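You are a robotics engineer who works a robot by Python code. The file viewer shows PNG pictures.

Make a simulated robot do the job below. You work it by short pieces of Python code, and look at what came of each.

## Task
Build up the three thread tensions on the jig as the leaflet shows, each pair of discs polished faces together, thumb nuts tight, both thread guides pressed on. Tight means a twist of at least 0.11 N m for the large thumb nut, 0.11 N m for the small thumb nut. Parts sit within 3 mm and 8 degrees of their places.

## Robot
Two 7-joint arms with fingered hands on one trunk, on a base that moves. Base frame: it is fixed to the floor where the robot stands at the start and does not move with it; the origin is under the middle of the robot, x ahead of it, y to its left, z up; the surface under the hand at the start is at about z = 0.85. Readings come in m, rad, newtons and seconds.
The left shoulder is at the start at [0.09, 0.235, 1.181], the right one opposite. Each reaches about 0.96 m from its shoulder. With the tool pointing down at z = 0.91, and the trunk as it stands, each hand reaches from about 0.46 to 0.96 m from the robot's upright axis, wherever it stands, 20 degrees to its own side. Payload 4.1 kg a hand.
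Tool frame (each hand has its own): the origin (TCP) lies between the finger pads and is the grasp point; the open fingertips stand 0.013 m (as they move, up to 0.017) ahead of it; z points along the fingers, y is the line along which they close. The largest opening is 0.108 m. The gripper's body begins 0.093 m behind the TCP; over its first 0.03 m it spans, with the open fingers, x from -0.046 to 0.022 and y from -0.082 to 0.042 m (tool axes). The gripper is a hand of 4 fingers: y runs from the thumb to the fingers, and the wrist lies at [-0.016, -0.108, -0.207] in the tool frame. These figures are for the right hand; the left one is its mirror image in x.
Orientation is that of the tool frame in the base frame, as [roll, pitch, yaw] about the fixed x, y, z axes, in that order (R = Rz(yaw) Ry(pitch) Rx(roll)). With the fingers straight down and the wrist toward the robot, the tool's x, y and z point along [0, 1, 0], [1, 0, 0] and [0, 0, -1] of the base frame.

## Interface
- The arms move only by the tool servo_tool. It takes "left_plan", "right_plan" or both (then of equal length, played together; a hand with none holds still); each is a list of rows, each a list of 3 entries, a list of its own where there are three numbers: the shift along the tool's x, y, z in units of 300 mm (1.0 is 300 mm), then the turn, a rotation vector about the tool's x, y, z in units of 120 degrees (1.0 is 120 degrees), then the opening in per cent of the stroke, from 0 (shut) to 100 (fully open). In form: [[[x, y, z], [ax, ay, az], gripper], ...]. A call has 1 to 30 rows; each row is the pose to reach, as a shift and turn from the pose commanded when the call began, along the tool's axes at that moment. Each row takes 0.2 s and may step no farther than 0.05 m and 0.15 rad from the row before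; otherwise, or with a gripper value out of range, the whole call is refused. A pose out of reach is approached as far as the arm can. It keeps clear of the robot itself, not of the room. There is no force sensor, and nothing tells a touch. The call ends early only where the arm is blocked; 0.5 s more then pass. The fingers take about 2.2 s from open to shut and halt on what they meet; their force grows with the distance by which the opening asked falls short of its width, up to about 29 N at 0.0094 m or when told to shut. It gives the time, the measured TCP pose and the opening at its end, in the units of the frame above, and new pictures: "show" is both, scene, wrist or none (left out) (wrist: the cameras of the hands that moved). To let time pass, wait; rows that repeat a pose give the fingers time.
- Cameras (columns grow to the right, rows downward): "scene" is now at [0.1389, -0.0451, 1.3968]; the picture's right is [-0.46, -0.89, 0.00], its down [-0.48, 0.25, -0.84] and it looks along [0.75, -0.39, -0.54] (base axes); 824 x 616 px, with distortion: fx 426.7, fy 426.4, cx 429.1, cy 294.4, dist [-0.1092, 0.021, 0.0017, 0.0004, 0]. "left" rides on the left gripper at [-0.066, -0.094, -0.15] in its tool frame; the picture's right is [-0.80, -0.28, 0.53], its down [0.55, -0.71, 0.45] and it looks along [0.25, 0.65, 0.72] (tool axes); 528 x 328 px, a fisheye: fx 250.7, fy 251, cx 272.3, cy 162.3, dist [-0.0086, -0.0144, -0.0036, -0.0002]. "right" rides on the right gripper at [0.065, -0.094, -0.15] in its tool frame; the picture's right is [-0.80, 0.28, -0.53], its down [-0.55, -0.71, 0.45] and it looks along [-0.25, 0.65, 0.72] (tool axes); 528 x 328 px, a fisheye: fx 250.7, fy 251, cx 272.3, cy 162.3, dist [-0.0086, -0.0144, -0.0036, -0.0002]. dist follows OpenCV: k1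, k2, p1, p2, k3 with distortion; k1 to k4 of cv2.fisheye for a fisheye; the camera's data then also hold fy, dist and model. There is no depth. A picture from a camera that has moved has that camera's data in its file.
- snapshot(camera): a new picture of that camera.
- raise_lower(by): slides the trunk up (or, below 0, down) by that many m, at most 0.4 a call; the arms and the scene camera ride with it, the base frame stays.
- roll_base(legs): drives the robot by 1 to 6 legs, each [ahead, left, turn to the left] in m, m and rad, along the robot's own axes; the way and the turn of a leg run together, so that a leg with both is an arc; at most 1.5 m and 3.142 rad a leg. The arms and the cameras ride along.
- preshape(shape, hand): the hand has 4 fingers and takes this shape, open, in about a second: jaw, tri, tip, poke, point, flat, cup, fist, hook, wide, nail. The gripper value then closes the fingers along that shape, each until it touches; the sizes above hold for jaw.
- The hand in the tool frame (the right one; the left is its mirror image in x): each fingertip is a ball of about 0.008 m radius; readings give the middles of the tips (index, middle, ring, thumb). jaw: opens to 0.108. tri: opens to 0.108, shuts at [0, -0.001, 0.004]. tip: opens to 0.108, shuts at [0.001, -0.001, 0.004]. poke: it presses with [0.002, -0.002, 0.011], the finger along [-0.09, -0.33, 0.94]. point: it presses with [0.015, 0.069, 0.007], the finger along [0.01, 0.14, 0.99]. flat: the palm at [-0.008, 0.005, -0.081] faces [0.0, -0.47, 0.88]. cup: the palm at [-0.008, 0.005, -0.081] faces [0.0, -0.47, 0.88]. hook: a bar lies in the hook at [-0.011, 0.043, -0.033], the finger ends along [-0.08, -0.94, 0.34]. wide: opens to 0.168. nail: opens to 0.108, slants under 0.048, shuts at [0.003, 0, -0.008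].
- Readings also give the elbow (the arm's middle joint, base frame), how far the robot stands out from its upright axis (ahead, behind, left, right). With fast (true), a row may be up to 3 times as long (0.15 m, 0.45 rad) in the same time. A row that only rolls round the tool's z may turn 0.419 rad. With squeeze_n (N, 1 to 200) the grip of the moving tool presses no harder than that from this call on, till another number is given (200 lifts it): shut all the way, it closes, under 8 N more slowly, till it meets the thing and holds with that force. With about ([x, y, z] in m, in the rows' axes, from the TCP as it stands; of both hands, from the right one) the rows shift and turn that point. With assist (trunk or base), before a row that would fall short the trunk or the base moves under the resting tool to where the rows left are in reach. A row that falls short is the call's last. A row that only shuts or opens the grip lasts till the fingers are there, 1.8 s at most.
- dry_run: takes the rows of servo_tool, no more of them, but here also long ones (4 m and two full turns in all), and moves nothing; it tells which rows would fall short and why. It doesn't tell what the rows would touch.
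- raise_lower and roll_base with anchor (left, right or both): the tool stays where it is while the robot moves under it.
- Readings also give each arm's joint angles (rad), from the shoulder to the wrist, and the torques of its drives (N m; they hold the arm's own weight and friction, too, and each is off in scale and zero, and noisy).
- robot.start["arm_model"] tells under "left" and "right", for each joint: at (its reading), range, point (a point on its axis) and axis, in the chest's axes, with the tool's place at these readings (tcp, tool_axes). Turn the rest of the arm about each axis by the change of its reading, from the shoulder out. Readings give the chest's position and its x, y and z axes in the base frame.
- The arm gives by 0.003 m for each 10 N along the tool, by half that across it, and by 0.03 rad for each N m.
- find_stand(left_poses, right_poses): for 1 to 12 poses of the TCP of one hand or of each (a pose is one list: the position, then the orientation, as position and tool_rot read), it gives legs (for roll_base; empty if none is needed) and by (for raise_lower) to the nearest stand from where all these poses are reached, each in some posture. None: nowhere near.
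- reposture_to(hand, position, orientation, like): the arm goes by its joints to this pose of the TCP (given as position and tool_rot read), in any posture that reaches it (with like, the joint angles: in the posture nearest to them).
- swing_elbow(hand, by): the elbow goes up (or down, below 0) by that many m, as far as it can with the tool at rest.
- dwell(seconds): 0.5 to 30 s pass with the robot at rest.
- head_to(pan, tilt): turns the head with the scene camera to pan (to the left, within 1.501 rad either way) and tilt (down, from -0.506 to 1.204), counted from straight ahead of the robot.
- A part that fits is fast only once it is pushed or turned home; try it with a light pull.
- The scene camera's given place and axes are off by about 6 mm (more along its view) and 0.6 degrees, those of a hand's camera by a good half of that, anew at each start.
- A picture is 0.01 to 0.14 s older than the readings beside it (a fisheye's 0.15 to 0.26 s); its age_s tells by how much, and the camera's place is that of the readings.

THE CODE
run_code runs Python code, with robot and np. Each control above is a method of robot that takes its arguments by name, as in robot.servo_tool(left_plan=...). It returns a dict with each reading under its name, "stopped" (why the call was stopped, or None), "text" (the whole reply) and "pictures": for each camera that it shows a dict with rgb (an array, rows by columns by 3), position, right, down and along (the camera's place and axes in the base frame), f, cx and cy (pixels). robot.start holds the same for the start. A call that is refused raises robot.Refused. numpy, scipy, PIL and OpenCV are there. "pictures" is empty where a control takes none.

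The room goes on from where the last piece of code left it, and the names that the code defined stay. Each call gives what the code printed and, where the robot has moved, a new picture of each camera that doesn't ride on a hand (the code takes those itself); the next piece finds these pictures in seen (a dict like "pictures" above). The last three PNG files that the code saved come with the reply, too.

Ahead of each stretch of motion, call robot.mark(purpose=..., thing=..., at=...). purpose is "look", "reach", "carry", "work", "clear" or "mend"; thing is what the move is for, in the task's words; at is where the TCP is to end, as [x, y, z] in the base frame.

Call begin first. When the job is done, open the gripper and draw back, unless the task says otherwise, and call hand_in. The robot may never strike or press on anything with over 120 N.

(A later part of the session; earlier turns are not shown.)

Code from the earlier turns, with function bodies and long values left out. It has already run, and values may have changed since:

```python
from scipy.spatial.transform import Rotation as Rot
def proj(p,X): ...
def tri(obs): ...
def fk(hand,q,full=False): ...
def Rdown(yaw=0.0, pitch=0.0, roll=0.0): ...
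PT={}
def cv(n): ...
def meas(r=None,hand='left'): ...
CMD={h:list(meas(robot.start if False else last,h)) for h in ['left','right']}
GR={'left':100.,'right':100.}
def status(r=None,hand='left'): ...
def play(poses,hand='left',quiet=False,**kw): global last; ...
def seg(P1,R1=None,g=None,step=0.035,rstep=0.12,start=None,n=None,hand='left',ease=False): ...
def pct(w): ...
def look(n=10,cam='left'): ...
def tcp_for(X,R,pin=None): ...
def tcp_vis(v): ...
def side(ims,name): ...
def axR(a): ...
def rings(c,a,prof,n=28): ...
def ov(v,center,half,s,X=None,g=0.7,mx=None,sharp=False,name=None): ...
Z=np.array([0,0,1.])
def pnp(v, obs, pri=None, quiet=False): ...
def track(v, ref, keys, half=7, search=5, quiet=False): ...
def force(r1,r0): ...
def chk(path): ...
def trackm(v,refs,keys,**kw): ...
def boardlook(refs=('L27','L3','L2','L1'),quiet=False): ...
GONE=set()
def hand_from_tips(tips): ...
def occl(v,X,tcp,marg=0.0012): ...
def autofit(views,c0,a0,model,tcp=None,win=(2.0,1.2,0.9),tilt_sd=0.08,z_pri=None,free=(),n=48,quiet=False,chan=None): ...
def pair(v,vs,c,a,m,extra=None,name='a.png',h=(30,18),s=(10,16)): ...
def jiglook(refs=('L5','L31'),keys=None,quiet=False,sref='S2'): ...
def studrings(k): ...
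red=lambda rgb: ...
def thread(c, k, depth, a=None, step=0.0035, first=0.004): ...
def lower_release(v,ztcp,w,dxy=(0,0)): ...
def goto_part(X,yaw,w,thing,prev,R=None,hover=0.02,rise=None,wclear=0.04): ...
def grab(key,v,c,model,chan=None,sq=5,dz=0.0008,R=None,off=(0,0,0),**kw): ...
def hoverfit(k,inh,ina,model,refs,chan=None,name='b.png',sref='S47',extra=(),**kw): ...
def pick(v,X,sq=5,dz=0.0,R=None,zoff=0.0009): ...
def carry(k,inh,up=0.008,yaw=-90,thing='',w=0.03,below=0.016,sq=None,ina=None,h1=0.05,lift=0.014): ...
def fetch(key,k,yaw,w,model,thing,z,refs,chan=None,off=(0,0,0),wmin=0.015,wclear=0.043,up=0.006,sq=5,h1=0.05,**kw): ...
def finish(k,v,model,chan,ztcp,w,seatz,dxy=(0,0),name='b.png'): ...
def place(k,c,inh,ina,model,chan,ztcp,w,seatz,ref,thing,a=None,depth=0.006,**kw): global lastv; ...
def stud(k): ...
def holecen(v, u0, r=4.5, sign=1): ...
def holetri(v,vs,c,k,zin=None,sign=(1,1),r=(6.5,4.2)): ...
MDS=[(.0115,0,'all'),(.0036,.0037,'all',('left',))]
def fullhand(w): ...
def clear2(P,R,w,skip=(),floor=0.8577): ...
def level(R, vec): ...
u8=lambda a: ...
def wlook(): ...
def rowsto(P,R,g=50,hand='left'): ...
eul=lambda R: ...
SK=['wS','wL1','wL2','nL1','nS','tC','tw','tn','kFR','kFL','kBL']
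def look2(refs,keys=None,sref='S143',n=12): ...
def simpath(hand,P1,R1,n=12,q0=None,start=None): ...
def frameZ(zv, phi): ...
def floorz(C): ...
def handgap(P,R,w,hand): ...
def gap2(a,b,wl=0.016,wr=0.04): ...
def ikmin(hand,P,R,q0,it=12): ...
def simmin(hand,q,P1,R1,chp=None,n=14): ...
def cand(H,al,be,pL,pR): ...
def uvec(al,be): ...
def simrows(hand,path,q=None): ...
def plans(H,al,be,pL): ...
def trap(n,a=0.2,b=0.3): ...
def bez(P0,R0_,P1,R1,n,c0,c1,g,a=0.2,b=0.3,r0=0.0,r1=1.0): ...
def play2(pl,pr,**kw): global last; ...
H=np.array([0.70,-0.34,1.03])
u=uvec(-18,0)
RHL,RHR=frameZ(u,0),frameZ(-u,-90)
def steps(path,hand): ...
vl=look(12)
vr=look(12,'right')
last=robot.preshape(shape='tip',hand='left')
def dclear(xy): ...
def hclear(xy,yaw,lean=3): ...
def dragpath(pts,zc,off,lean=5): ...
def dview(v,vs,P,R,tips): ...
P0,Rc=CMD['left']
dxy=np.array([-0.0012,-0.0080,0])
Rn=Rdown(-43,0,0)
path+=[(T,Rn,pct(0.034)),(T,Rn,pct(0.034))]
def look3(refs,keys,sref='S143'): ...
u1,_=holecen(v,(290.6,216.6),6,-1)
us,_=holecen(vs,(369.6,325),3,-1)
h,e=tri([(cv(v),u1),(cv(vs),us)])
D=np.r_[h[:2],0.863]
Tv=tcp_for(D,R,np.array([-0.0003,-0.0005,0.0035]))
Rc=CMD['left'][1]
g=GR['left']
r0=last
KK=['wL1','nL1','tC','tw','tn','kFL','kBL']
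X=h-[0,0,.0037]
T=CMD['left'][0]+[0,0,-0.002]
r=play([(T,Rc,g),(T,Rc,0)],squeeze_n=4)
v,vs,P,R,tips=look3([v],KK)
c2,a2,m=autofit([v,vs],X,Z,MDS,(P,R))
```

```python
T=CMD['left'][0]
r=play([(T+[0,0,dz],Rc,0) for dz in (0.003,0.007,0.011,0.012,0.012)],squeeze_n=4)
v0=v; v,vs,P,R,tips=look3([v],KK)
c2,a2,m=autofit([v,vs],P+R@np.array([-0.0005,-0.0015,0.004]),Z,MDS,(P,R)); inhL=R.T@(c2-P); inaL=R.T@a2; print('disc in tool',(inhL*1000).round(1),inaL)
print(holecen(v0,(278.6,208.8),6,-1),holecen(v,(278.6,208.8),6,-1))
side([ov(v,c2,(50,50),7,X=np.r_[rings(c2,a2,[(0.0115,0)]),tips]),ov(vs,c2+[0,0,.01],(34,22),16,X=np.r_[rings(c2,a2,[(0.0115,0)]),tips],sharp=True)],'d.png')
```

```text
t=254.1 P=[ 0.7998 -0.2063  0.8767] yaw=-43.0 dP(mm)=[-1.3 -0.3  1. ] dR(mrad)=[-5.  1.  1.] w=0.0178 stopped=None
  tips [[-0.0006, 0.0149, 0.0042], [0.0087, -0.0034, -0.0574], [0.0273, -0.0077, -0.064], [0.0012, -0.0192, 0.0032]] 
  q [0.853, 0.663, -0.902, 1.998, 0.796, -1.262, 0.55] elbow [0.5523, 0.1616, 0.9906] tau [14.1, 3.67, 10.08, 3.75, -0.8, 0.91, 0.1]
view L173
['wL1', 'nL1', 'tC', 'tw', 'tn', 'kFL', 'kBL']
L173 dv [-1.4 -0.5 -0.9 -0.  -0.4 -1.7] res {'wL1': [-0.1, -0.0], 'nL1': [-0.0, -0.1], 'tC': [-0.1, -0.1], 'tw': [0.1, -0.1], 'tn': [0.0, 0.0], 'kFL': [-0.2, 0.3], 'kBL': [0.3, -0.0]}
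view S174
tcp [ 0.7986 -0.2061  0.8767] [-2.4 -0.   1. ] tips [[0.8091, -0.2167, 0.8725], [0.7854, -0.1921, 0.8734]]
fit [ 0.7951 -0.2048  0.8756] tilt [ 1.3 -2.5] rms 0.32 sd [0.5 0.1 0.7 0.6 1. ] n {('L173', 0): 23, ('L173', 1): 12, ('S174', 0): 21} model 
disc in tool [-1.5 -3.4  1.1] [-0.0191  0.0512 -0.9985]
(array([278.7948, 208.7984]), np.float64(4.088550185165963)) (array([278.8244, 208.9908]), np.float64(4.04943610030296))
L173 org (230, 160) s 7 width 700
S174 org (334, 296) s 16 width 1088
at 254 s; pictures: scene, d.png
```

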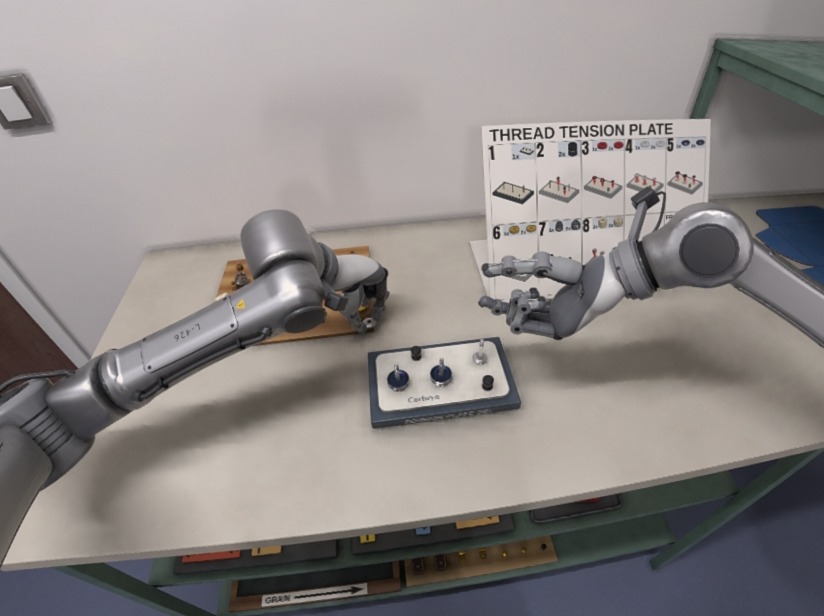

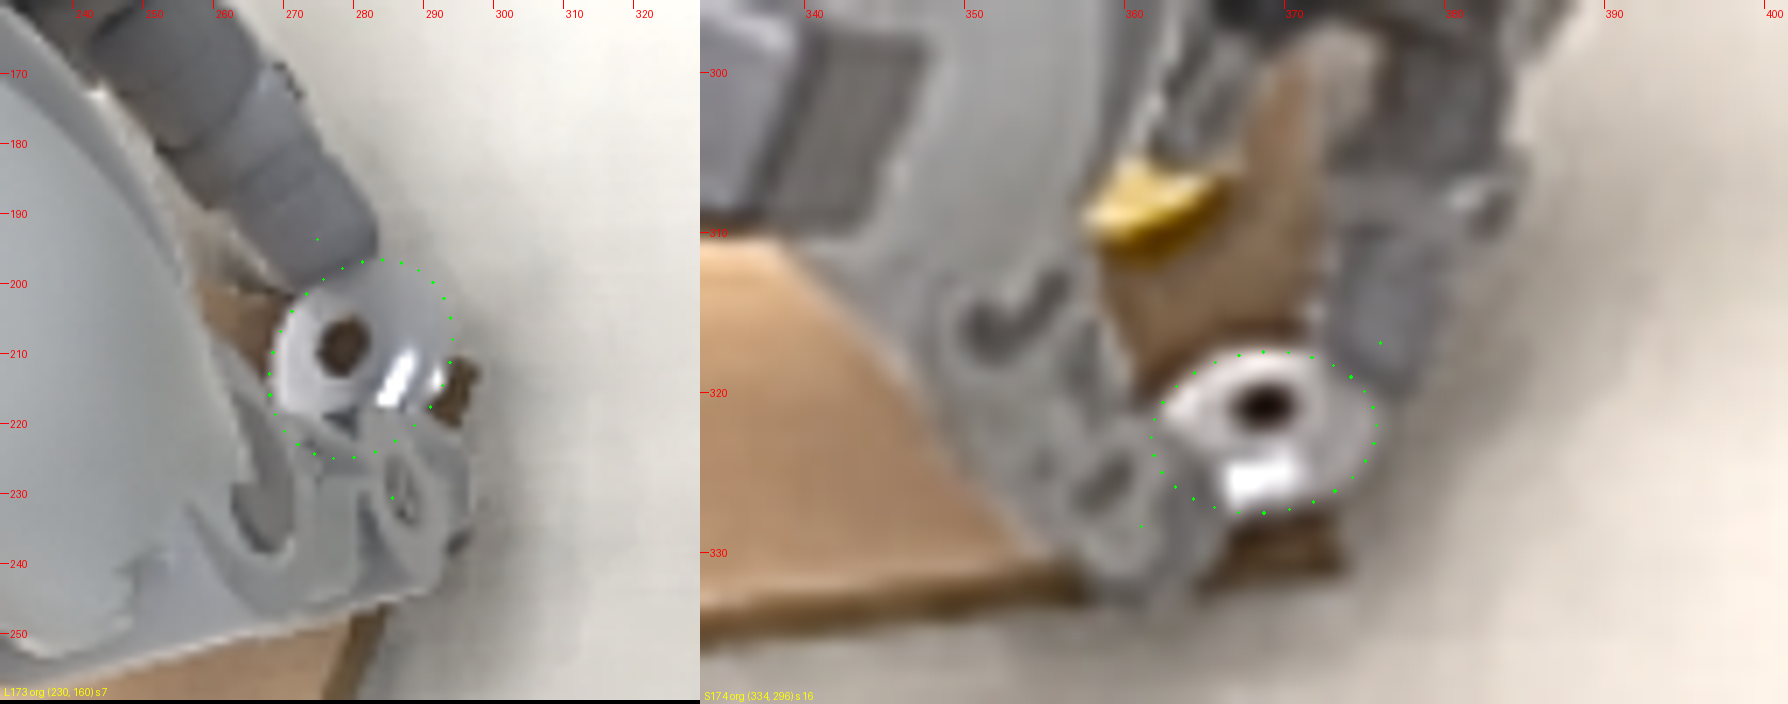

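```python
inhL=np.array([0.0,-0.0012,0.0045])
P0,R0_=CMD['left']
pl=bez(P0,R0_,H-RHL@inhL,RHL,18,np.array([0,0,0.11]),-u*0.09,0,r0=0.05,r1=0.95); pl+=[pl[-1]]
print(steps(pl,'left'),simrows('left',pl)[1:],[round(handgap(p_[0],p_[1],0.02,'left')*1000) for p_ in pl],[round(gap2(a,(*CMD['right'],0),wl=0.018,wr=0.038)*1000) for a in pl])
assert chk(pl) and steps(pl,'left')[1]<0.15 and simrows('left',pl)[4]>0.96
robot.mark(purpose='mend',thing='small upper disc: turn it over by passing it to the right hand',at=H.tolist())
r=play(pl,squeeze_n=4)
vl=look(12); vr=look(12,'right'); vs=look(8,'scene')
side([ov(vl,H,(60,50),6),ov(vr,H,(60,50),6),ov(vs,H,(40,42),7)],'a.png')
```

```text
(0.019, 0.133) (np.float64(1.5602674778011014e-15), np.float64(0.3473933444173265), np.float64(0.3473933444173265), np.float64(0.8397939515787949), array([0.4288, 0.0744, 0.8398]), array([ 0.6635, -0.1058,  1.0137])) [-24, -16, -2, 16, 34, 51, 42, 49, 62, 73, 82, 79, 76, 72, 64, 63, 63, 63, 63] [148, 148, 155, 168, 182, 170, 156, 142, 127, 112, 96, 80, 64, 50, 40, 34, 30, 28, 28]
19 every row is in reach
Traceback (most recent call last):
  File "code141", line 5, in <module>
    assert chk(pl) and steps(pl,'left')[1]<0.15 and simrows('left',pl)[4]>0.96
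           ^^^^^^^^^^^^^^^^^^^^^^^^^^^^^^^^^^^^^^^^^^^^^^^^^^^^^^^^^^^^^^^^^^^
AssertionError
at 254 s; pictures: scene
```

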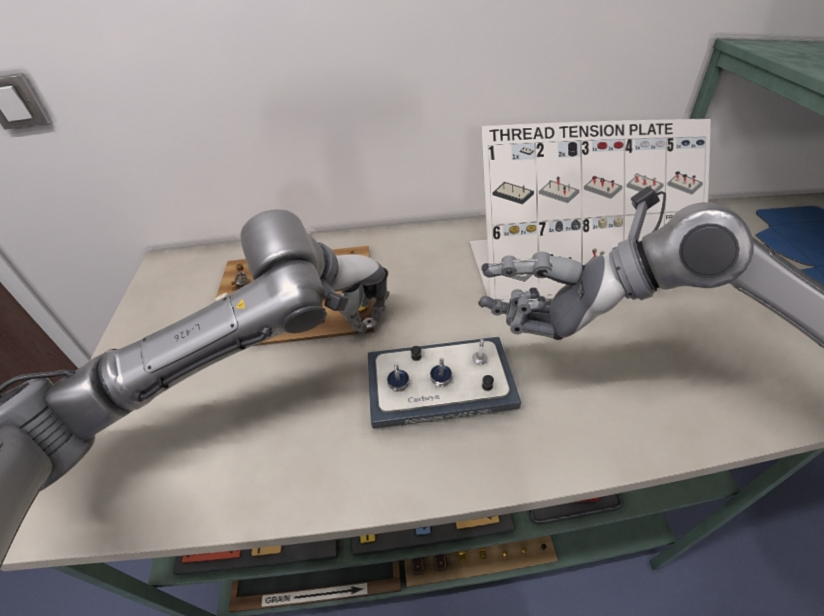

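```python
def swingsim(hand,q,dz):
    q=np.array(q,float); P,R=fk(hand,q); z0=fk(hand,q,True)[2][3][2]
    for i in range(200):
        p,r,pts,axs=fk(hand,q,True); J=np.r_[np.cross(axs,p-pts).T,axs.T]; n_=np.linalg.svd(J)[2][-1]
        s=np.sign((fk(hand,q+1e-3*n_,True)[2][3][2]-pts[3][2])*dz); q,_,m=ikmin(hand,P,R,q+0.02*s*n_,3)
        if abs(fk(hand,q,True)[2][3][2]-z0)>=abs(dz) or m<0.05: break
    return q
for dz in (0.06,0.1,0.14,0.18):
    q=swingsim('left',last['left_joint angles'],dz); res=simrows('left',pl,q); print(dz,q.round(2),np.round(res[1:5],2),res[5].round(2),res[0].round(2))
```

```text
0.06 [ 1.01  0.78 -1.13  2.01  0.84 -1.09  0.7 ] [0.   0.35 0.35 0.88] [0.46 0.14 0.88] [ 0.5   0.5  -0.67  2.16  1.01 -0.52  1.41]
0.1 [ 1.11  0.84 -1.28  2.01  0.84 -0.98  0.8 ] [0.   0.35 0.35 0.9 ] [0.47 0.16 0.9 ] [ 0.55  0.57 -0.77  2.16  0.93 -0.41  1.53]
0.14 [ 1.24  0.87 -1.44  2.01  0.84 -0.87  0.9 ] [0.   0.36 0.36 0.92] [0.48 0.17 0.92] [ 0.59  0.61 -0.83  2.15  0.85 -0.34  1.63]
0.18 [ 1.37  0.89 -1.62  2.01  0.81 -0.75  1.02] [0.   0.36 0.37 0.92] [0.49 0.17 0.92] [ 0.61  0.64 -0.87  2.14  0.8  -0.31  1.69]
at 254 s; pictures: none, as the robot has not moved
```

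```python
def slerp(A,B,s): return A@Rot.from_rotvec(Rot.from_matrix(A.T@B).as_rotvec()*s).as_matrix()
def via(path,R0_,Rm,R1):
    tt=np.linspace(0,1,200); Rs=[slerp(slerp(R0_,Rm,t),slerp(Rm,R1,t),t) for t in tt]
    L=np.r_[0,np.cumsum([Rot.from_matrix(a.T@b).magnitude() for a,b in zip(Rs[:-1],Rs[1:])])]; L/=L[-1]
    s=trap(len(path),0.15,0.25); out=[]
    for p_,si in zip(path,s):
        t=np.interp(si,L,tt); out.append((p_[0],slerp(slerp(R0_,Rm,t),slerp(Rm,R1,t),t),p_[2]))
    return out
for dz in (0,0.1):
  q0=swingsim('left',last['left_joint angles'],dz) if dz else None
  for yaw,pit,rol in [(-90,0,0),(-120,0,0),(-90,-40,0),(-90,40,0),(-110,40,0),(-90,70,0),(-60,80,0),(-110,70,0),(-140,0,0)]:
    pl=via(bez(P0,R0_,H-RHL@inhL,RHL,26,np.array([0,0,0.12]),-u*0.09,0),R0_,Rdown(yaw,pit,rol),RHL)
    res=simrows('left',pl,q0); print(dz,yaw,pit,rol,steps(pl,'left'),np.round(res[1:5],2),res[5].round(2),res[0].round(2),min(round(handgap(p_[0],p_[1],0.02,'left')*1000) for p_ in pl[8:]))
```

```text
0 -90 0 0 (0.013, 0.096) [0.   0.35 0.35 0.87] [0.45 0.12 0.87] [ 0.46  0.44 -0.61  2.17  1.04 -0.6   1.34] 52
0 -120 0 0 (0.013, 0.114) [0.   0.35 0.35 0.9 ] [0.47 0.15 0.9 ] [ 0.54  0.56 -0.75  2.16  0.95 -0.43  1.5 ] 54
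0 -90 -40 0 (0.013, 0.098) [0.   0.35 0.35 0.87] [0.45 0.13 0.87] [ 0.48  0.47 -0.64  2.17  1.02 -0.56  1.38] 48
0 -90 40 0 (0.013, 0.107) [0.   0.35 0.35 0.86] [0.44 0.11 0.86] [ 0.44  0.39 -0.56  2.17  1.06 -0.65  1.3 ] 58
0 -110 40 0 (0.013, 0.118) [0.   0.35 0.35 0.87] [0.45 0.12 0.87] [ 0.47  0.46 -0.63  2.17  1.03 -0.57  1.36] 60
0 -90 70 0 (0.013, 0.123) [0.   0.32 0.35 0.85] [0.44 0.1  0.85] [ 0.43  0.36 -0.53  2.17  1.07 -0.69  1.27] 48
0 -60 80 0 (0.013, 0.12) [0.   0.22 0.35 0.84] [0.43 0.08 0.84] [ 0.41  0.32 -0.49  2.17  1.08 -0.75  1.23] 46
0 -110 70 0 (0.013, 0.132) [0.   0.35 0.35 0.86] [0.44 0.11 0.86] [ 0.44  0.4  -0.57  2.17  1.06 -0.64  1.31] 60
0 -140 0 0 (0.013, 0.127) [0.   0.34 0.34 0.99] [0.58 0.2  1.15] [ 1.26  0.91 -1.48  2.17  2.25  0.37  0.68] 54
0.1 -90 0 0 (0.013, 0.096) [0.   0.36 0.36 1.1 ] [0.58 0.2  1.13] [ 1.19  0.91 -1.37  2.16  2.36  0.3   0.55] 52
0.1 -120 0 0 (0.013, 0.114) [0.   0.16 0.16 1.09] [0.57 0.21 1.1 ] [ 1.08  0.89 -1.2   2.1   2.7   0.16  0.18] 54
0.1 -90 -40 0 (0.013, 0.098) [0.   0.27 0.27 1.07] [0.57 0.21 1.1 ] [ 1.1   0.9  -1.24  2.12  2.6   0.19  0.29] 48
0.1 -90 40 0 (0.013, 0.107) [0.   0.34 0.34 1.1 ] [0.59 0.19 1.16] [ 1.3   0.91 -1.54  2.18  2.2   0.42  0.74] 58
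0.1 -110 40 0 (0.013, 0.118) [0.   0.36 0.36 1.1 ] [0.58 0.21 1.13] [ 1.18  0.91 -1.36  2.16  2.37  0.29  0.53] 60
0.1 -90 70 0 (0.013, 0.123) [0.   0.33 0.33 1.1 ] [0.59 0.19 1.18] [ 1.37  0.91 -1.63  2.18  2.15  0.49  0.82] 48
0.1 -60 80 0 (0.013, 0.12) [0.   0.37 0.37 0.92] [0.48 0.17 0.92] [ 0.6   0.63 -0.86  2.15  0.82 -0.32  1.67] 46
0.1 -110 70 0 (0.013, 0.132) [0.   0.34 0.34 1.1 ] [0.59 0.2  1.15] [ 1.28  0.91 -1.51  2.17  2.22  0.4   0.71] 60
0.1 -140 0 0 (0.013, 0.127) [0.   0.02 0.02 1.08] [0.56 0.21 1.09] [ 1.06  0.89 -1.16  2.08  2.84  0.12  0.03] 54
at 254 s; pictures: none, as the robot has not moved
```

```python
pl=via(bez(P0,R0_,H-RHL@inhL,RHL,23,np.array([0,0,0.12]),-u*0.09,0),R0_,Rdown(-105,20,0),RHL); pl+=[pl[-1]]
robot.mark(purpose='mend',thing='small upper disc: turn it over by passing it to the right hand',at=H.tolist())
last=robot.swing_elbow(hand='left',by=0.12); status()
res=simrows('left',pl); print(steps(pl,'left'),np.round(res[1:5],2),res[5],[round(gap2(a,(*CMD['right'],0),wl=0.018,wr=0.038)*1000) for a in pl])
assert last['left_grip_width']>0.015 and res[4]>1.05 and chk(pl)
pred=simrows('left',pl[:16]); print(pred[0].round(2),pred[5].round(2))
r=play(pl[:16],squeeze_n=4)
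res=simrows('left',pl[16:]); print(np.round(res[1:5],2),res[5],res[0].round(2))
if res[4]>1.03 and r['left_grip_width']>0.014:
    r=play(pl[16:],squeeze_n=4)
    vl=look(12); vr=look(12,'right'); vs=look(8,'scene')
    side([ov(vl,H,(60,50),6),ov(vr,H,(60,50),6),ov(vs,H,(40,42),7)],'a.png')
```

```text
t=255.3 P=[ 0.8    -0.2062  0.8762] yaw=-43.0 dP(mm)=[-1.1 -0.2  0.5] dR(mrad)=[-3. -1.  1.] w=0.0165 stopped=None
  tips [[-0.0002, 0.0156, 0.0056], [0.0093, -0.0038, -0.0585], [0.0274, -0.0063, -0.0668], [0.0015, -0.0179, 0.0026]] 
  q [1.162, 0.853, -1.335, 2.016, 0.843, -0.941, 0.833] elbow [0.5837, 0.1897, 1.1102] tau [14.71, 4.35, 10.97, 1.23, -0.92, 0.84, 0.1]
(0.015, 0.123) [0.   0.34 0.34 1.11] [0.5699 0.2085 1.1087] [149, 153, 158, 158, 157, 157, 159, 155, 148, 138, 127, 115, 104, 92, 80, 68, 57, 48, 41, 35, 31, 29, 28, 28]
24 every row is in reach
[ 1.1   0.94 -1.07  1.93  2.37 -0.41  0.22] [0.56 0.22 1.11]
t=259.0 P=[ 0.7242 -0.2871  1.0237] yaw=-37.6 dP(mm)=[-0.2  0.9 -1.4] dR(mrad)=[ 0.  1. -0.] w=0.0173 stopped=None
  tips [[-0.0016, 0.0157, 0.0051], [0.0097, -0.0041, -0.0581], [0.0269, -0.0053, -0.0654], [0.0016, -0.0187, 0.003]] 
  q [1.093, 0.942, -1.056, 1.953, 2.335, -0.41, 0.258] elbow [0.5585, 0.2241, 1.1122] tau [15.19, 5.22, 11.29, 0.89, -0.06, 0.9, 0.14]
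[0.   0.37 0.37 1.11] [0.571  0.208  1.1121] [ 1.14  0.9  -1.29  2.14  2.49  0.24  0.41]
t=261.1 P=[ 0.701  -0.3357  1.0288] yaw=-17.9 dP(mm)=[-1.5  0.4 -1.2] dR(mrad)=[-2. -3.  1.] w=0.0175 stopped=None
  tips [[-0.0016, 0.0157, 0.0051], [0.0097, -0.0041, -0.0581], [0.0269, -0.0053, -0.0654], [0.0007, -0.0186, 0.0025]] 
  q [1.124, 0.908, -1.285, 2.154, 2.489, 0.241, 0.393] elbow [0.5679, 0.2118, 1.1137] tau [13.64, 4.76, 10.54, 1.96, -0.4, 0.5, 0.15]
view L175
view R176
view S177
L175 org (219, 160) s 6 width 720
R176 org (188, 167) s 6 width 720
S177 org (423, 243) s 7 width 560
at 261 s; pictures: scene, a.png
```

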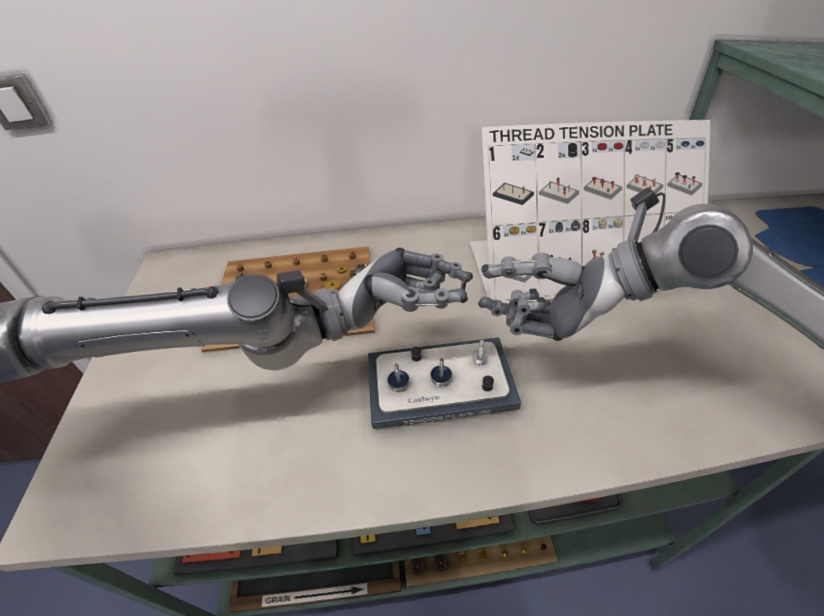

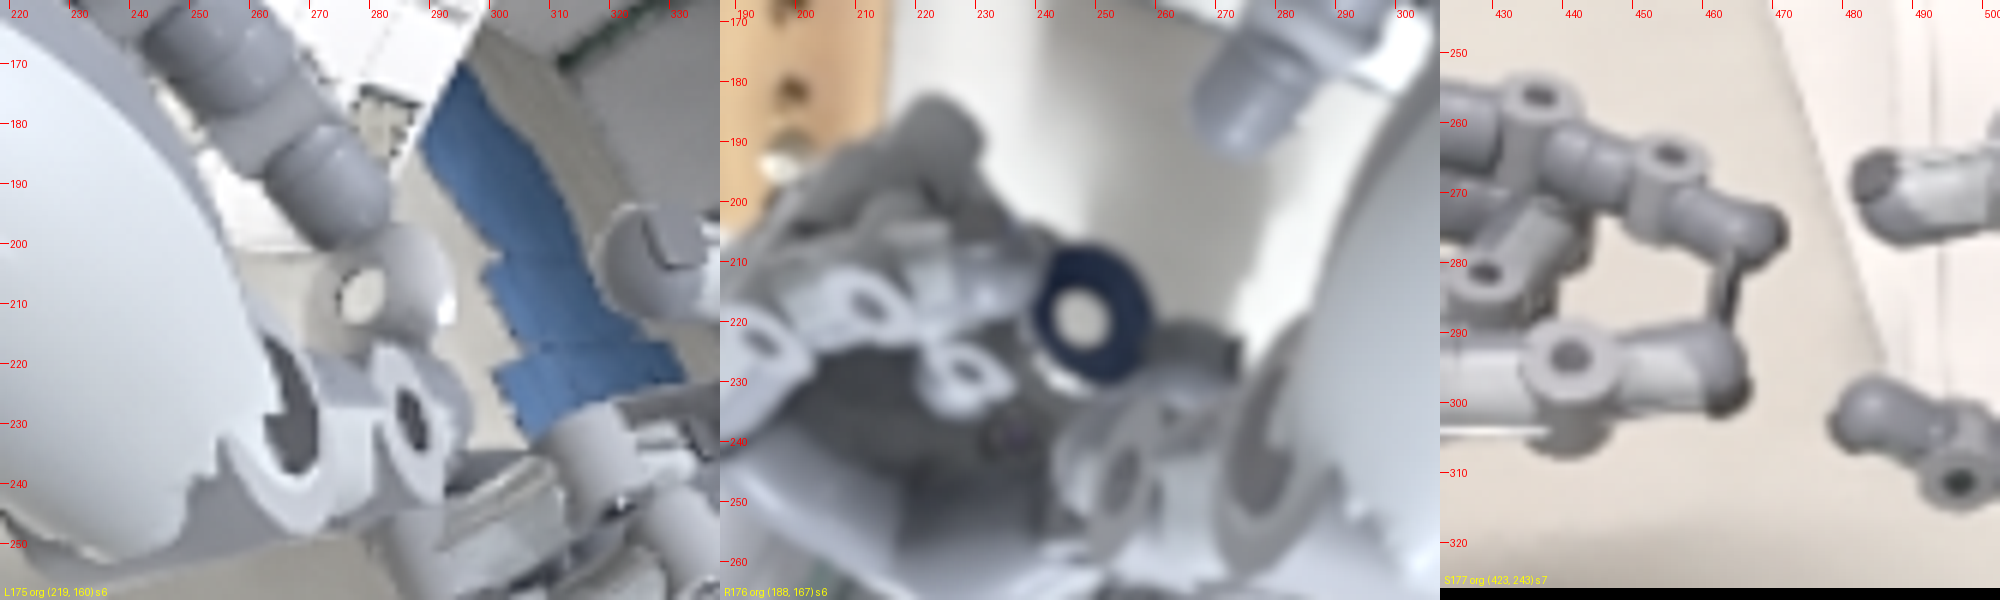

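```python
def both():
    PL,RL_=meas(last,'left'); PR,RR_=meas(last,'right')
    return PL,RL_,PR,RR_,PL+np.array(last['left_fingertips'])[[0,3]]@RL_.T,PR+np.array(last['right_fingertips'])[[0,3]]@RR_.T
PL,RL_,PR,RR_,tl,tr=both()
pnp(vs,track(vs,'S143',['tC','tw','tn','kFR','kFL','kBL','wS','wL1'],5,3))
cdisc=PL+RL_@inhL; X=np.r_[tl,tr,rings(cdisc,-RL_[:,2],[(0.0115,0)])]
ul,_=holecen(vl,(278.7,208.7),6.5,1); ur,_=holecen(vr,(247.8,219.3),7.5,1); print(ul,ur)
h,e=tri([(cv(vl),ul),(cv(vr),ur)]); print('hole',h,e,'in L',(RL_.T@(h-PL)*1000).round(1),'in R',(RR_.T@(h-PR)*1000).round(1))
side([ov(vl,(300,215),(45,40),8,X=X),ov(vr,(255,208),(40,40),8,X=X)],'a.png'); ov(vs,(474,287),(30,28),18,X=X,name='b.png',sharp=True)
```

```text
S177 dv [ 0.1  0.   0.   0.2 -0.3 -0.2] res {'tC': [0.1, -0.0], 'tw': [-0.0, 0.2], 'tn': [0.1, -0.1], 'kFR': [-0.1, 0.0], 'kFL': [-0.1, -0.1], 'kBL': [0.0, 0.0]}
[279.1022 208.9031] [247.7526 219.7591]
hole [ 0.7004 -0.3372  1.031 ] [array([0.11, 0.4 ]), array([-0.37, -0.04])] in L [-2.2 -0.1  1.7] in R [ 1.5  0.8 34.9]
L175 org (255, 175) s 8 width 720
R176 org (215, 168) s 8 width 640
S177 org (444, 259) s 18 width 1080
at 261 s; pictures: a.png, b.png
```

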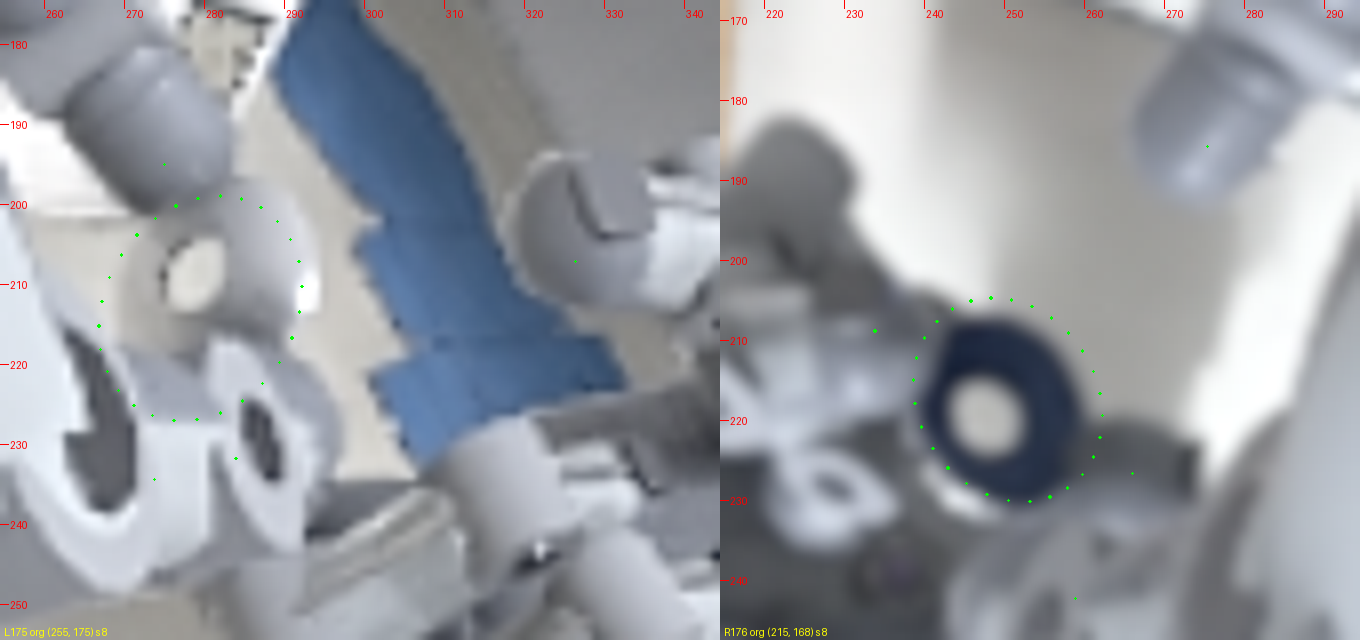

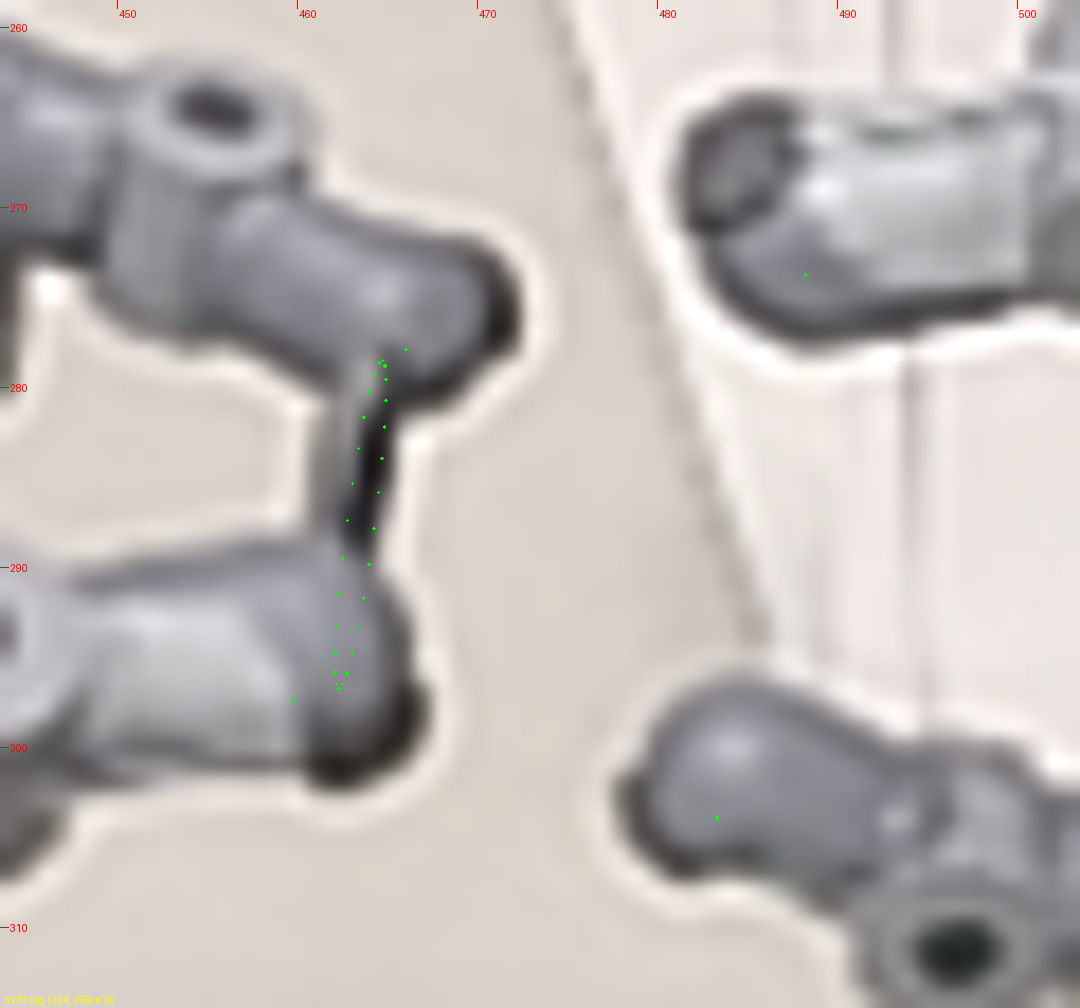

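```python
PRc,RRc=CMD['right']; T=PRc+RRc@np.array([0.001,0.0028,0.028])
robot.mark(purpose='mend',thing='small upper disc: take it with the right hand',at=T.tolist())
path=[(p_,R_,pct(0.033)) for p_,R_,_ in seg(T,n=6,ease=True,hand='right')]; path+=[path[-1]]
r=play(path,hand='right',squeeze_n=4); status()
vl=look(12); vr=look(12,'right'); vs=look(8,'scene'); pnp(vs,track(vs,'S143',['tC','tw','tn','kFR','kFL','kBL','wS','wL1'],5,3),quiet=True)
PL,RL_,PR,RR_,tl,tr=both(); cdisc=PL+RL_@inhL; X=np.r_[tl,tr]
ul,_=holecen(vl,(278.7,208.7),6.5,1); print(ul, proj(cv(vr),PL+RL_@np.array([-0.0022,-0.0001,0.0017])))
print('hole in R',(RR_.T@(PL+RL_@np.array([-0.0022,-0.0001,0.0017])-PR)*1000).round(1))
side([ov(vl,(285,212),(40,40),8,X=X),ov(vr,(262,208),(40,40),8,X=X)],'a.png'); ov(vs,(466,287),(28,28),18,X=X,name='b.png',sharp=True)
```

```text
t=262.5 P=[ 0.6983 -0.3441  1.0287] yaw=-147.8 dP(mm)=[-0.8  1.9  1.5] dR(mrad)=[-1.  1. -2.] w=0.0343 stopped=None
  tips [[-0.0006, 0.0238, 0.004], [-0.0084, -0.0042, -0.0507], [-0.0267, -0.0079, -0.0598], [-0.0021, -0.0252, 0.0032]] 
  q [0.574, 1.051, -0.468, 2.073, -1.511, 1.005, -0.433] elbow [0.4393, -0.7938, 1.0296] tau [13.64, 10.29, 7.14, 2.83, 1.05, -0.63, -0.07]
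t=262.5 P=[ 0.701  -0.3356  1.0291] yaw=-18.0 dP(mm)=[-1.5  0.5 -0.9] dR(mrad)=[-1. -1. -0.] w=0.0175 stopped=None
  tips [[-0.0016, 0.0157, 0.0051], [0.0097, -0.0041, -0.0581], [0.0269, -0.0053, -0.0654], [0.0007, -0.0186, 0.0025]] 
  q [1.126, 0.909, -1.286, 2.154, 2.491, 0.241, 0.393] elbow [0.5679, 0.2118, 1.1137] tau [13.52, 4.33, 10.66, 2.22, -0.44, 0.48, 0.06]
view L178
view R179
view S180
[279.102  208.8864] [[262.7453 214.7603]]
hole in R [-0.2 -2.6  7.2]
L178 org (245, 172) s 8 width 640
R179 org (222, 168) s 8 width 640
S180 org (438, 259) s 18 width 1008
at 263 s; pictures: scene, a.png, b.png
```

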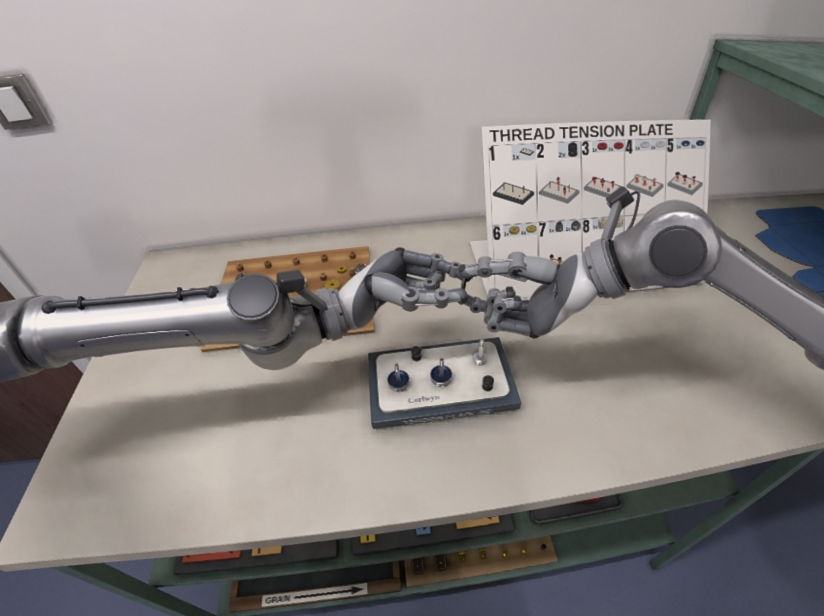

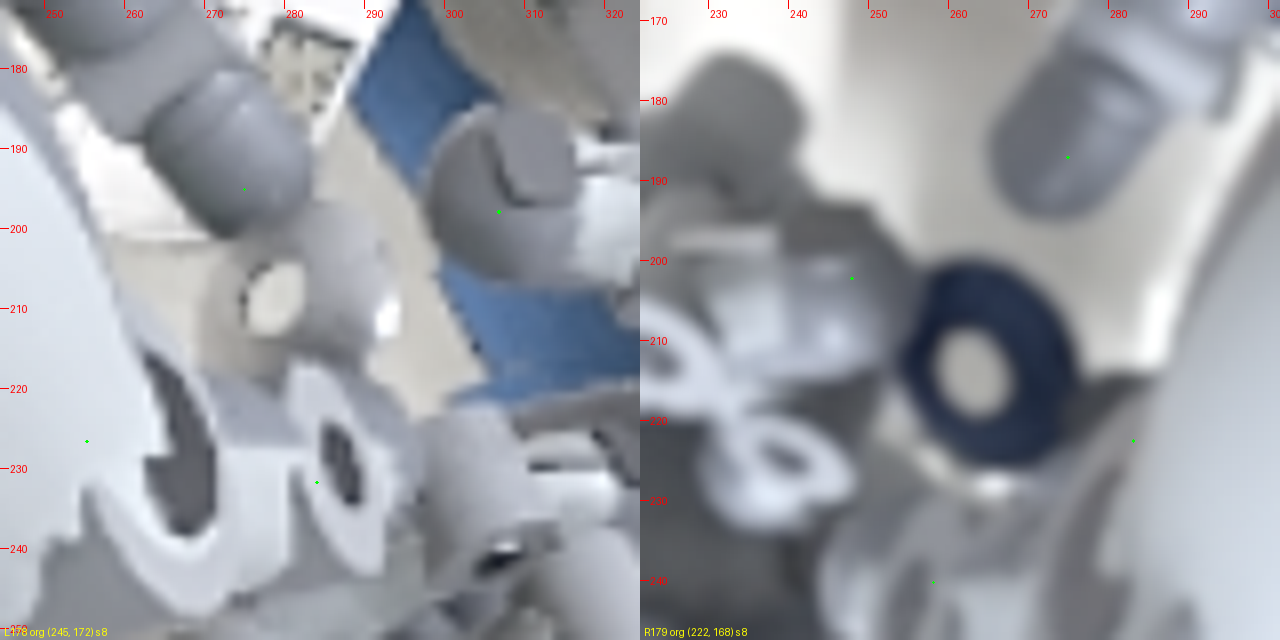

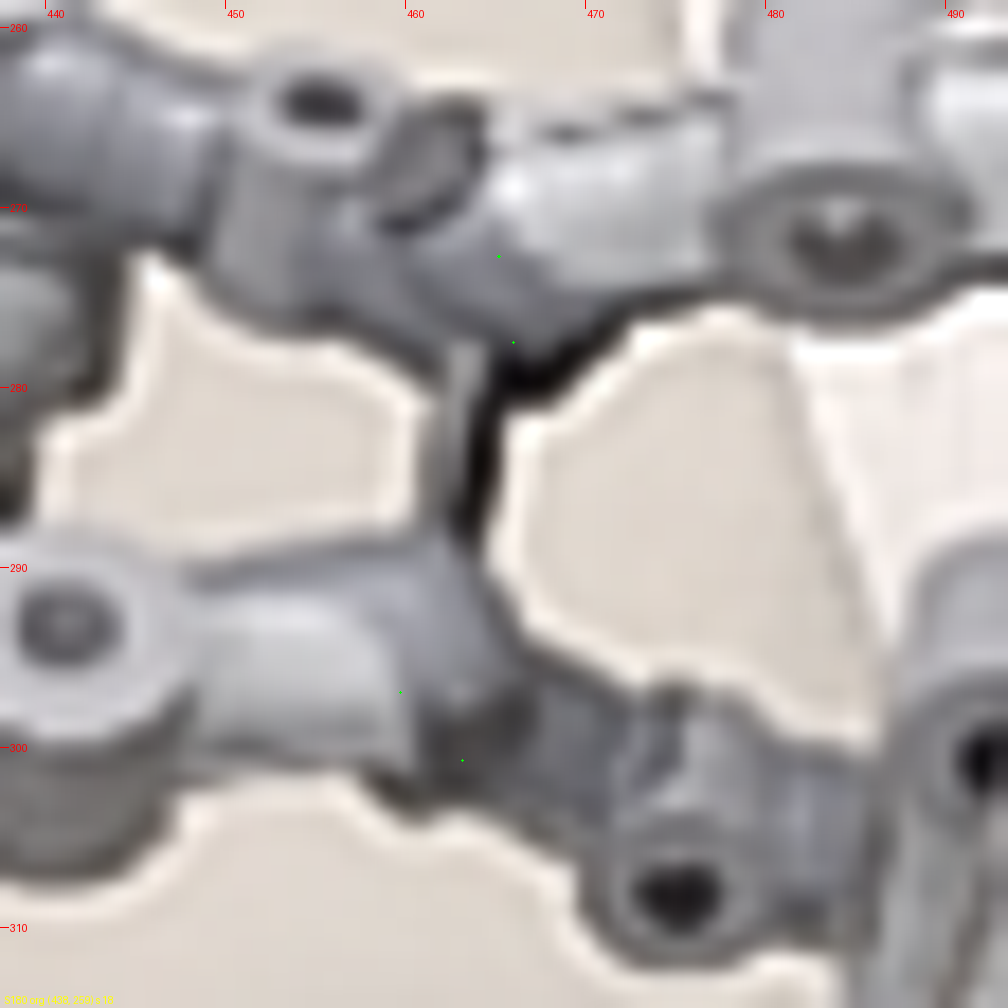

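```python
PRc,RRc=CMD['right']; T=PRc+RRc@np.array([0.0003,-0.0005,0.0007])
r=play([(T,RRc,GR['right']),(T,RRc,0),(T,RRc,0),(T,RRc,0)],hand='right',squeeze_n=4); status()
vl=look(12); vr=look(12,'right'); vs=look(8,'scene'); pnp(vs,track(vs,'S143',['tC','tw','tn','kFR','kFL','kBL','wS','wL1'],5,3),quiet=True)
PL,RL_,PR,RR_,tl,tr=both(); X=np.r_[tl,tr]
ul,_=holecen(vl,(278.7,208.7),6.5,1); ur,_=holecen(vr,(263.3,214),7.5,1); print(ul,ur)
h,e=tri([(cv(vl),ul),(cv(vr),ur)]); print('hole',h,e,'in L',(RL_.T@(h-PL)*1000).round(1),'in R',(RR_.T@(h-PR)*1000).round(1))
side([ov(vl,(285,212),(40,40),8,X=X),ov(vr,(262,208),(40,40),8,X=X)],'a.png'); ov(vs,(466,287),(28,28),18,X=X,name='b.png',sharp=True)
```

```text
t=264.4 P=[ 0.6985 -0.3438  1.0288] yaw=-133.5 dP(mm)=[-1.1  1.6  1.1] dR(mrad)=[-3.  3. -1.] w=0.0176 stopped=None
  tips [[0.0008, 0.0148, 0.0031], [-0.0092, -0.0038, -0.0572], [-0.027, -0.007, -0.0667], [-0.0016, -0.018, 0.0031]] 
  q [0.576, 1.051, -0.469, 2.073, -1.513, 1.005, -0.431] elbow [0.4393, -0.7938, 1.0296] tau [13.68, 10.57, 7.8, 3.4, 1.13, -0.74, -0.06]
t=264.4 P=[ 0.7011 -0.3356  1.0291] yaw=-17.9 dP(mm)=[-1.4  0.5 -0.9] dR(mrad)=[-2. -0.  1.] w=0.0175 stopped=None
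  tips [[-0.0016, 0.0157, 0.0051], [0.0097, -0.0041, -0.0581], [0.0269, -0.0053, -0.0654], [0.0007, -0.0186, 0.0025]] 
  q [1.126, 0.909, -1.286, 2.154, 2.491, 0.241, 0.393] elbow [0.5679, 0.2118, 1.1137] tau [13.22, 4.2, 10.83, 2.13, -0.44, 0.44, 0.03]
view L181
view R182
view S183
[279.0359 208.7658] [264.1686 213.8174]
hole [ 0.7004 -0.3379  1.031 ] [array([0.29, 0.76]), array([-0.82, -0.12])] in L [-1.9  0.1  2.4] in R [ 0.  -2.2  6.2]
L181 org (245, 172) s 8 width 640
R182 org (222, 168) s 8 width 640
S183 org (438, 259) s 18 width 1008
at 264 s; pictures: scene, a.png, b.png
```

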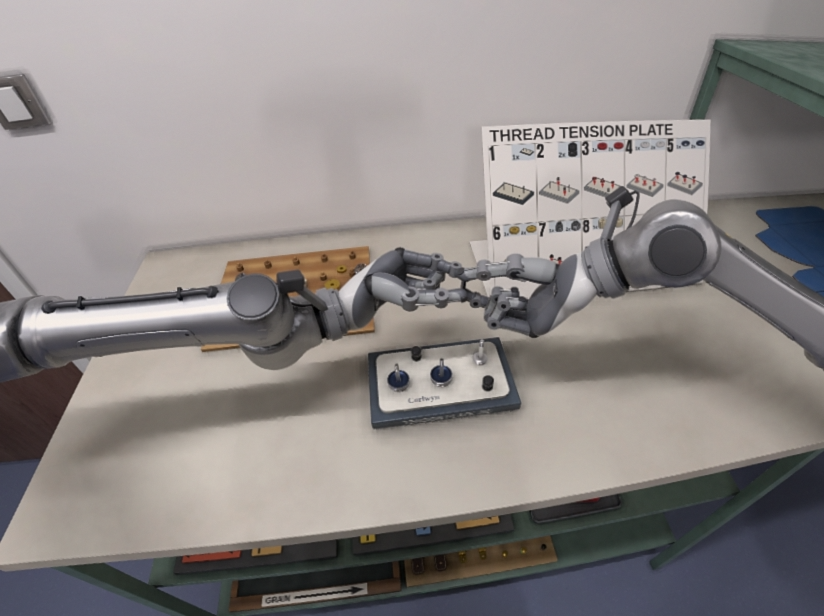

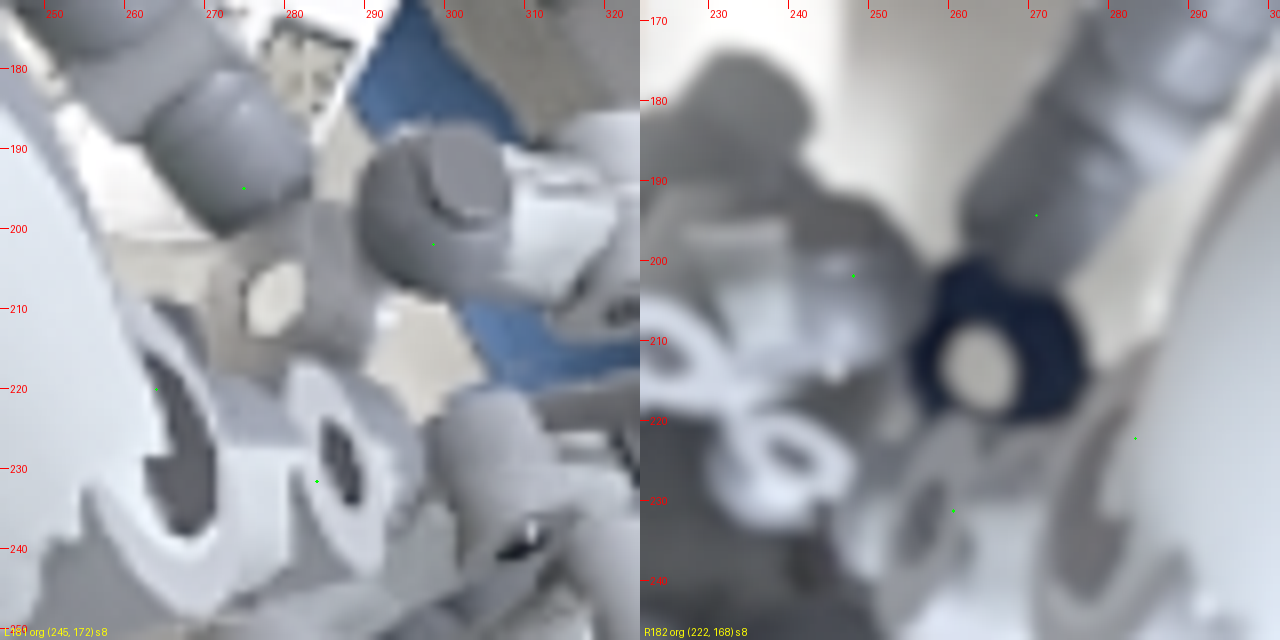

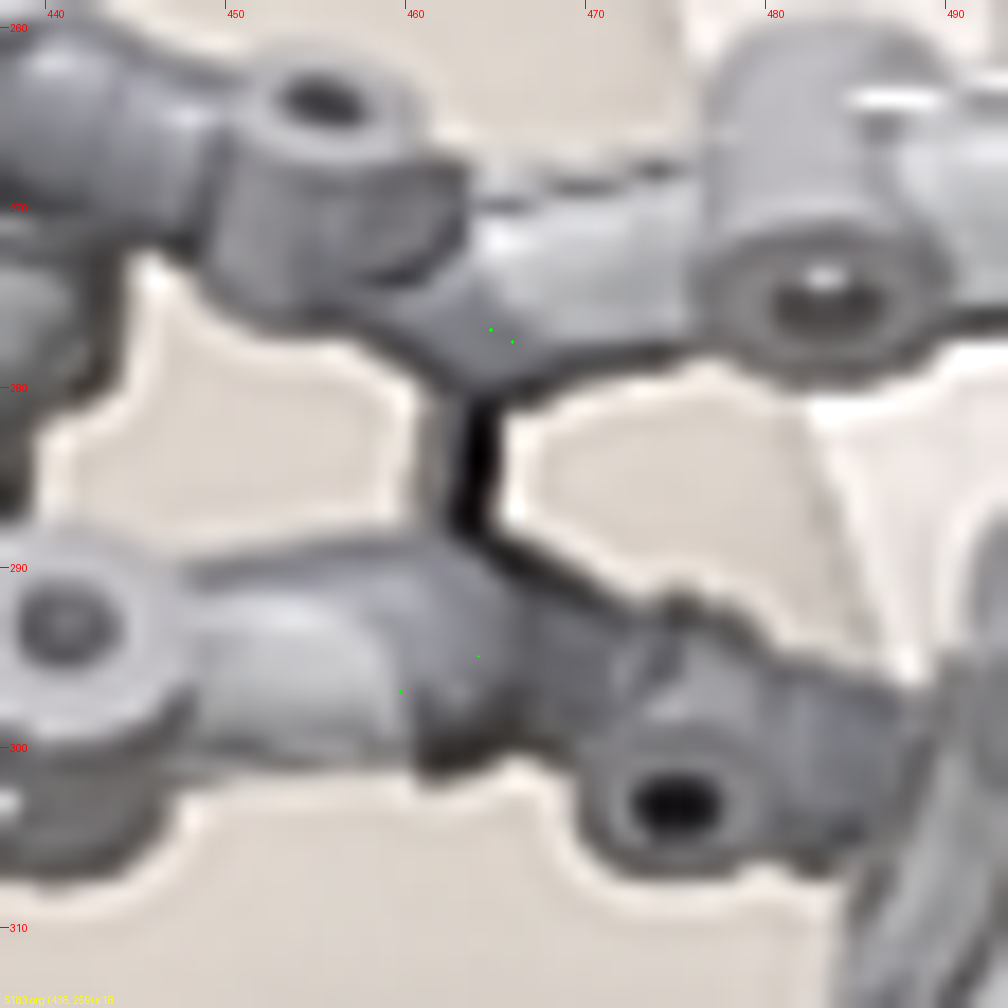

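```python
P0,Rc=CMD['left']; g=pct(0.04)
robot.mark(purpose='mend',thing='small upper disc: left hand lets go',at=(P0-u*0.03).tolist())
r=play([(P0,Rc,g)]+[(P0-u*d,Rc,g) for d in (0.006,0.018,0.028,0.032)]); status(r,'right')
vl=look(12); vr=look(12,'right'); vs=look(8,'scene'); pnp(vs,track(vs,'S143',['tC','tw','tn','kFR','kFL','kBL','wS','wL1'],5,3),quiet=True)
PL,RL_,PR,RR_,tl,tr=both(); X=np.r_[tl,tr]
ur,_=holecen(vr,(264,214),7.5,1); print(ur)
side([ov(vl,(300,215),(40,40),8,X=X),ov(vr,(262,208),(40,40),8,X=X)],'a.png'); ov(vs,(466,287),(28,28),18,X=X,name='b.png',sharp=True)
```

```text
t=267.1 P=[ 0.7112 -0.3051  1.0303] yaw=-18.2 dP(mm)=[-1.2  0.6  0.3] dR(mrad)=[-2. -1. -4.] w=0.0383 stopped=None
  tips [[0.0004, 0.0275, 0.0048], [0.0089, -0.0041, -0.0515], [0.0272, -0.0071, -0.06], [0.0012, -0.0279, 0.003]] 
  q [1.047, 0.965, -1.204, 2.15, 2.429, 0.147, 0.438] elbow [0.5467, 0.2354, 1.1014] tau [12.82, 4.91, 11.09, 1.8, -0.44, 0.63, 0.08]
t=267.1 P=[ 0.6986 -0.3438  1.0287] yaw=-140.0 dP(mm)=[-1.   1.6  1. ] dR(mrad)=[-2.  3.  0.] w=0.0177 stopped=None
  tips [[0.0008, 0.0148, 0.0031], [-0.009, -0.0039, -0.0597], [-0.0275, -0.0059, -0.0675], [-0.0016, -0.018, 0.0031]] 
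  q [0.576, 1.051, -0.469, 2.073, -1.513, 1.005, -0.431] elbow [0.4393, -0.7938, 1.0296] tau [13.13, 9.62, 7.76, 3.09, 1.18, -0.72, -0.09]
view L184
view R185
view S186
[263.938  213.9831]
L184 org (260, 175) s 8 width 640
R185 org (222, 168) s 8 width 640
S186 org (438, 259) s 18 width 1008
at 267 s; pictures: scene, a.png, b.png
```

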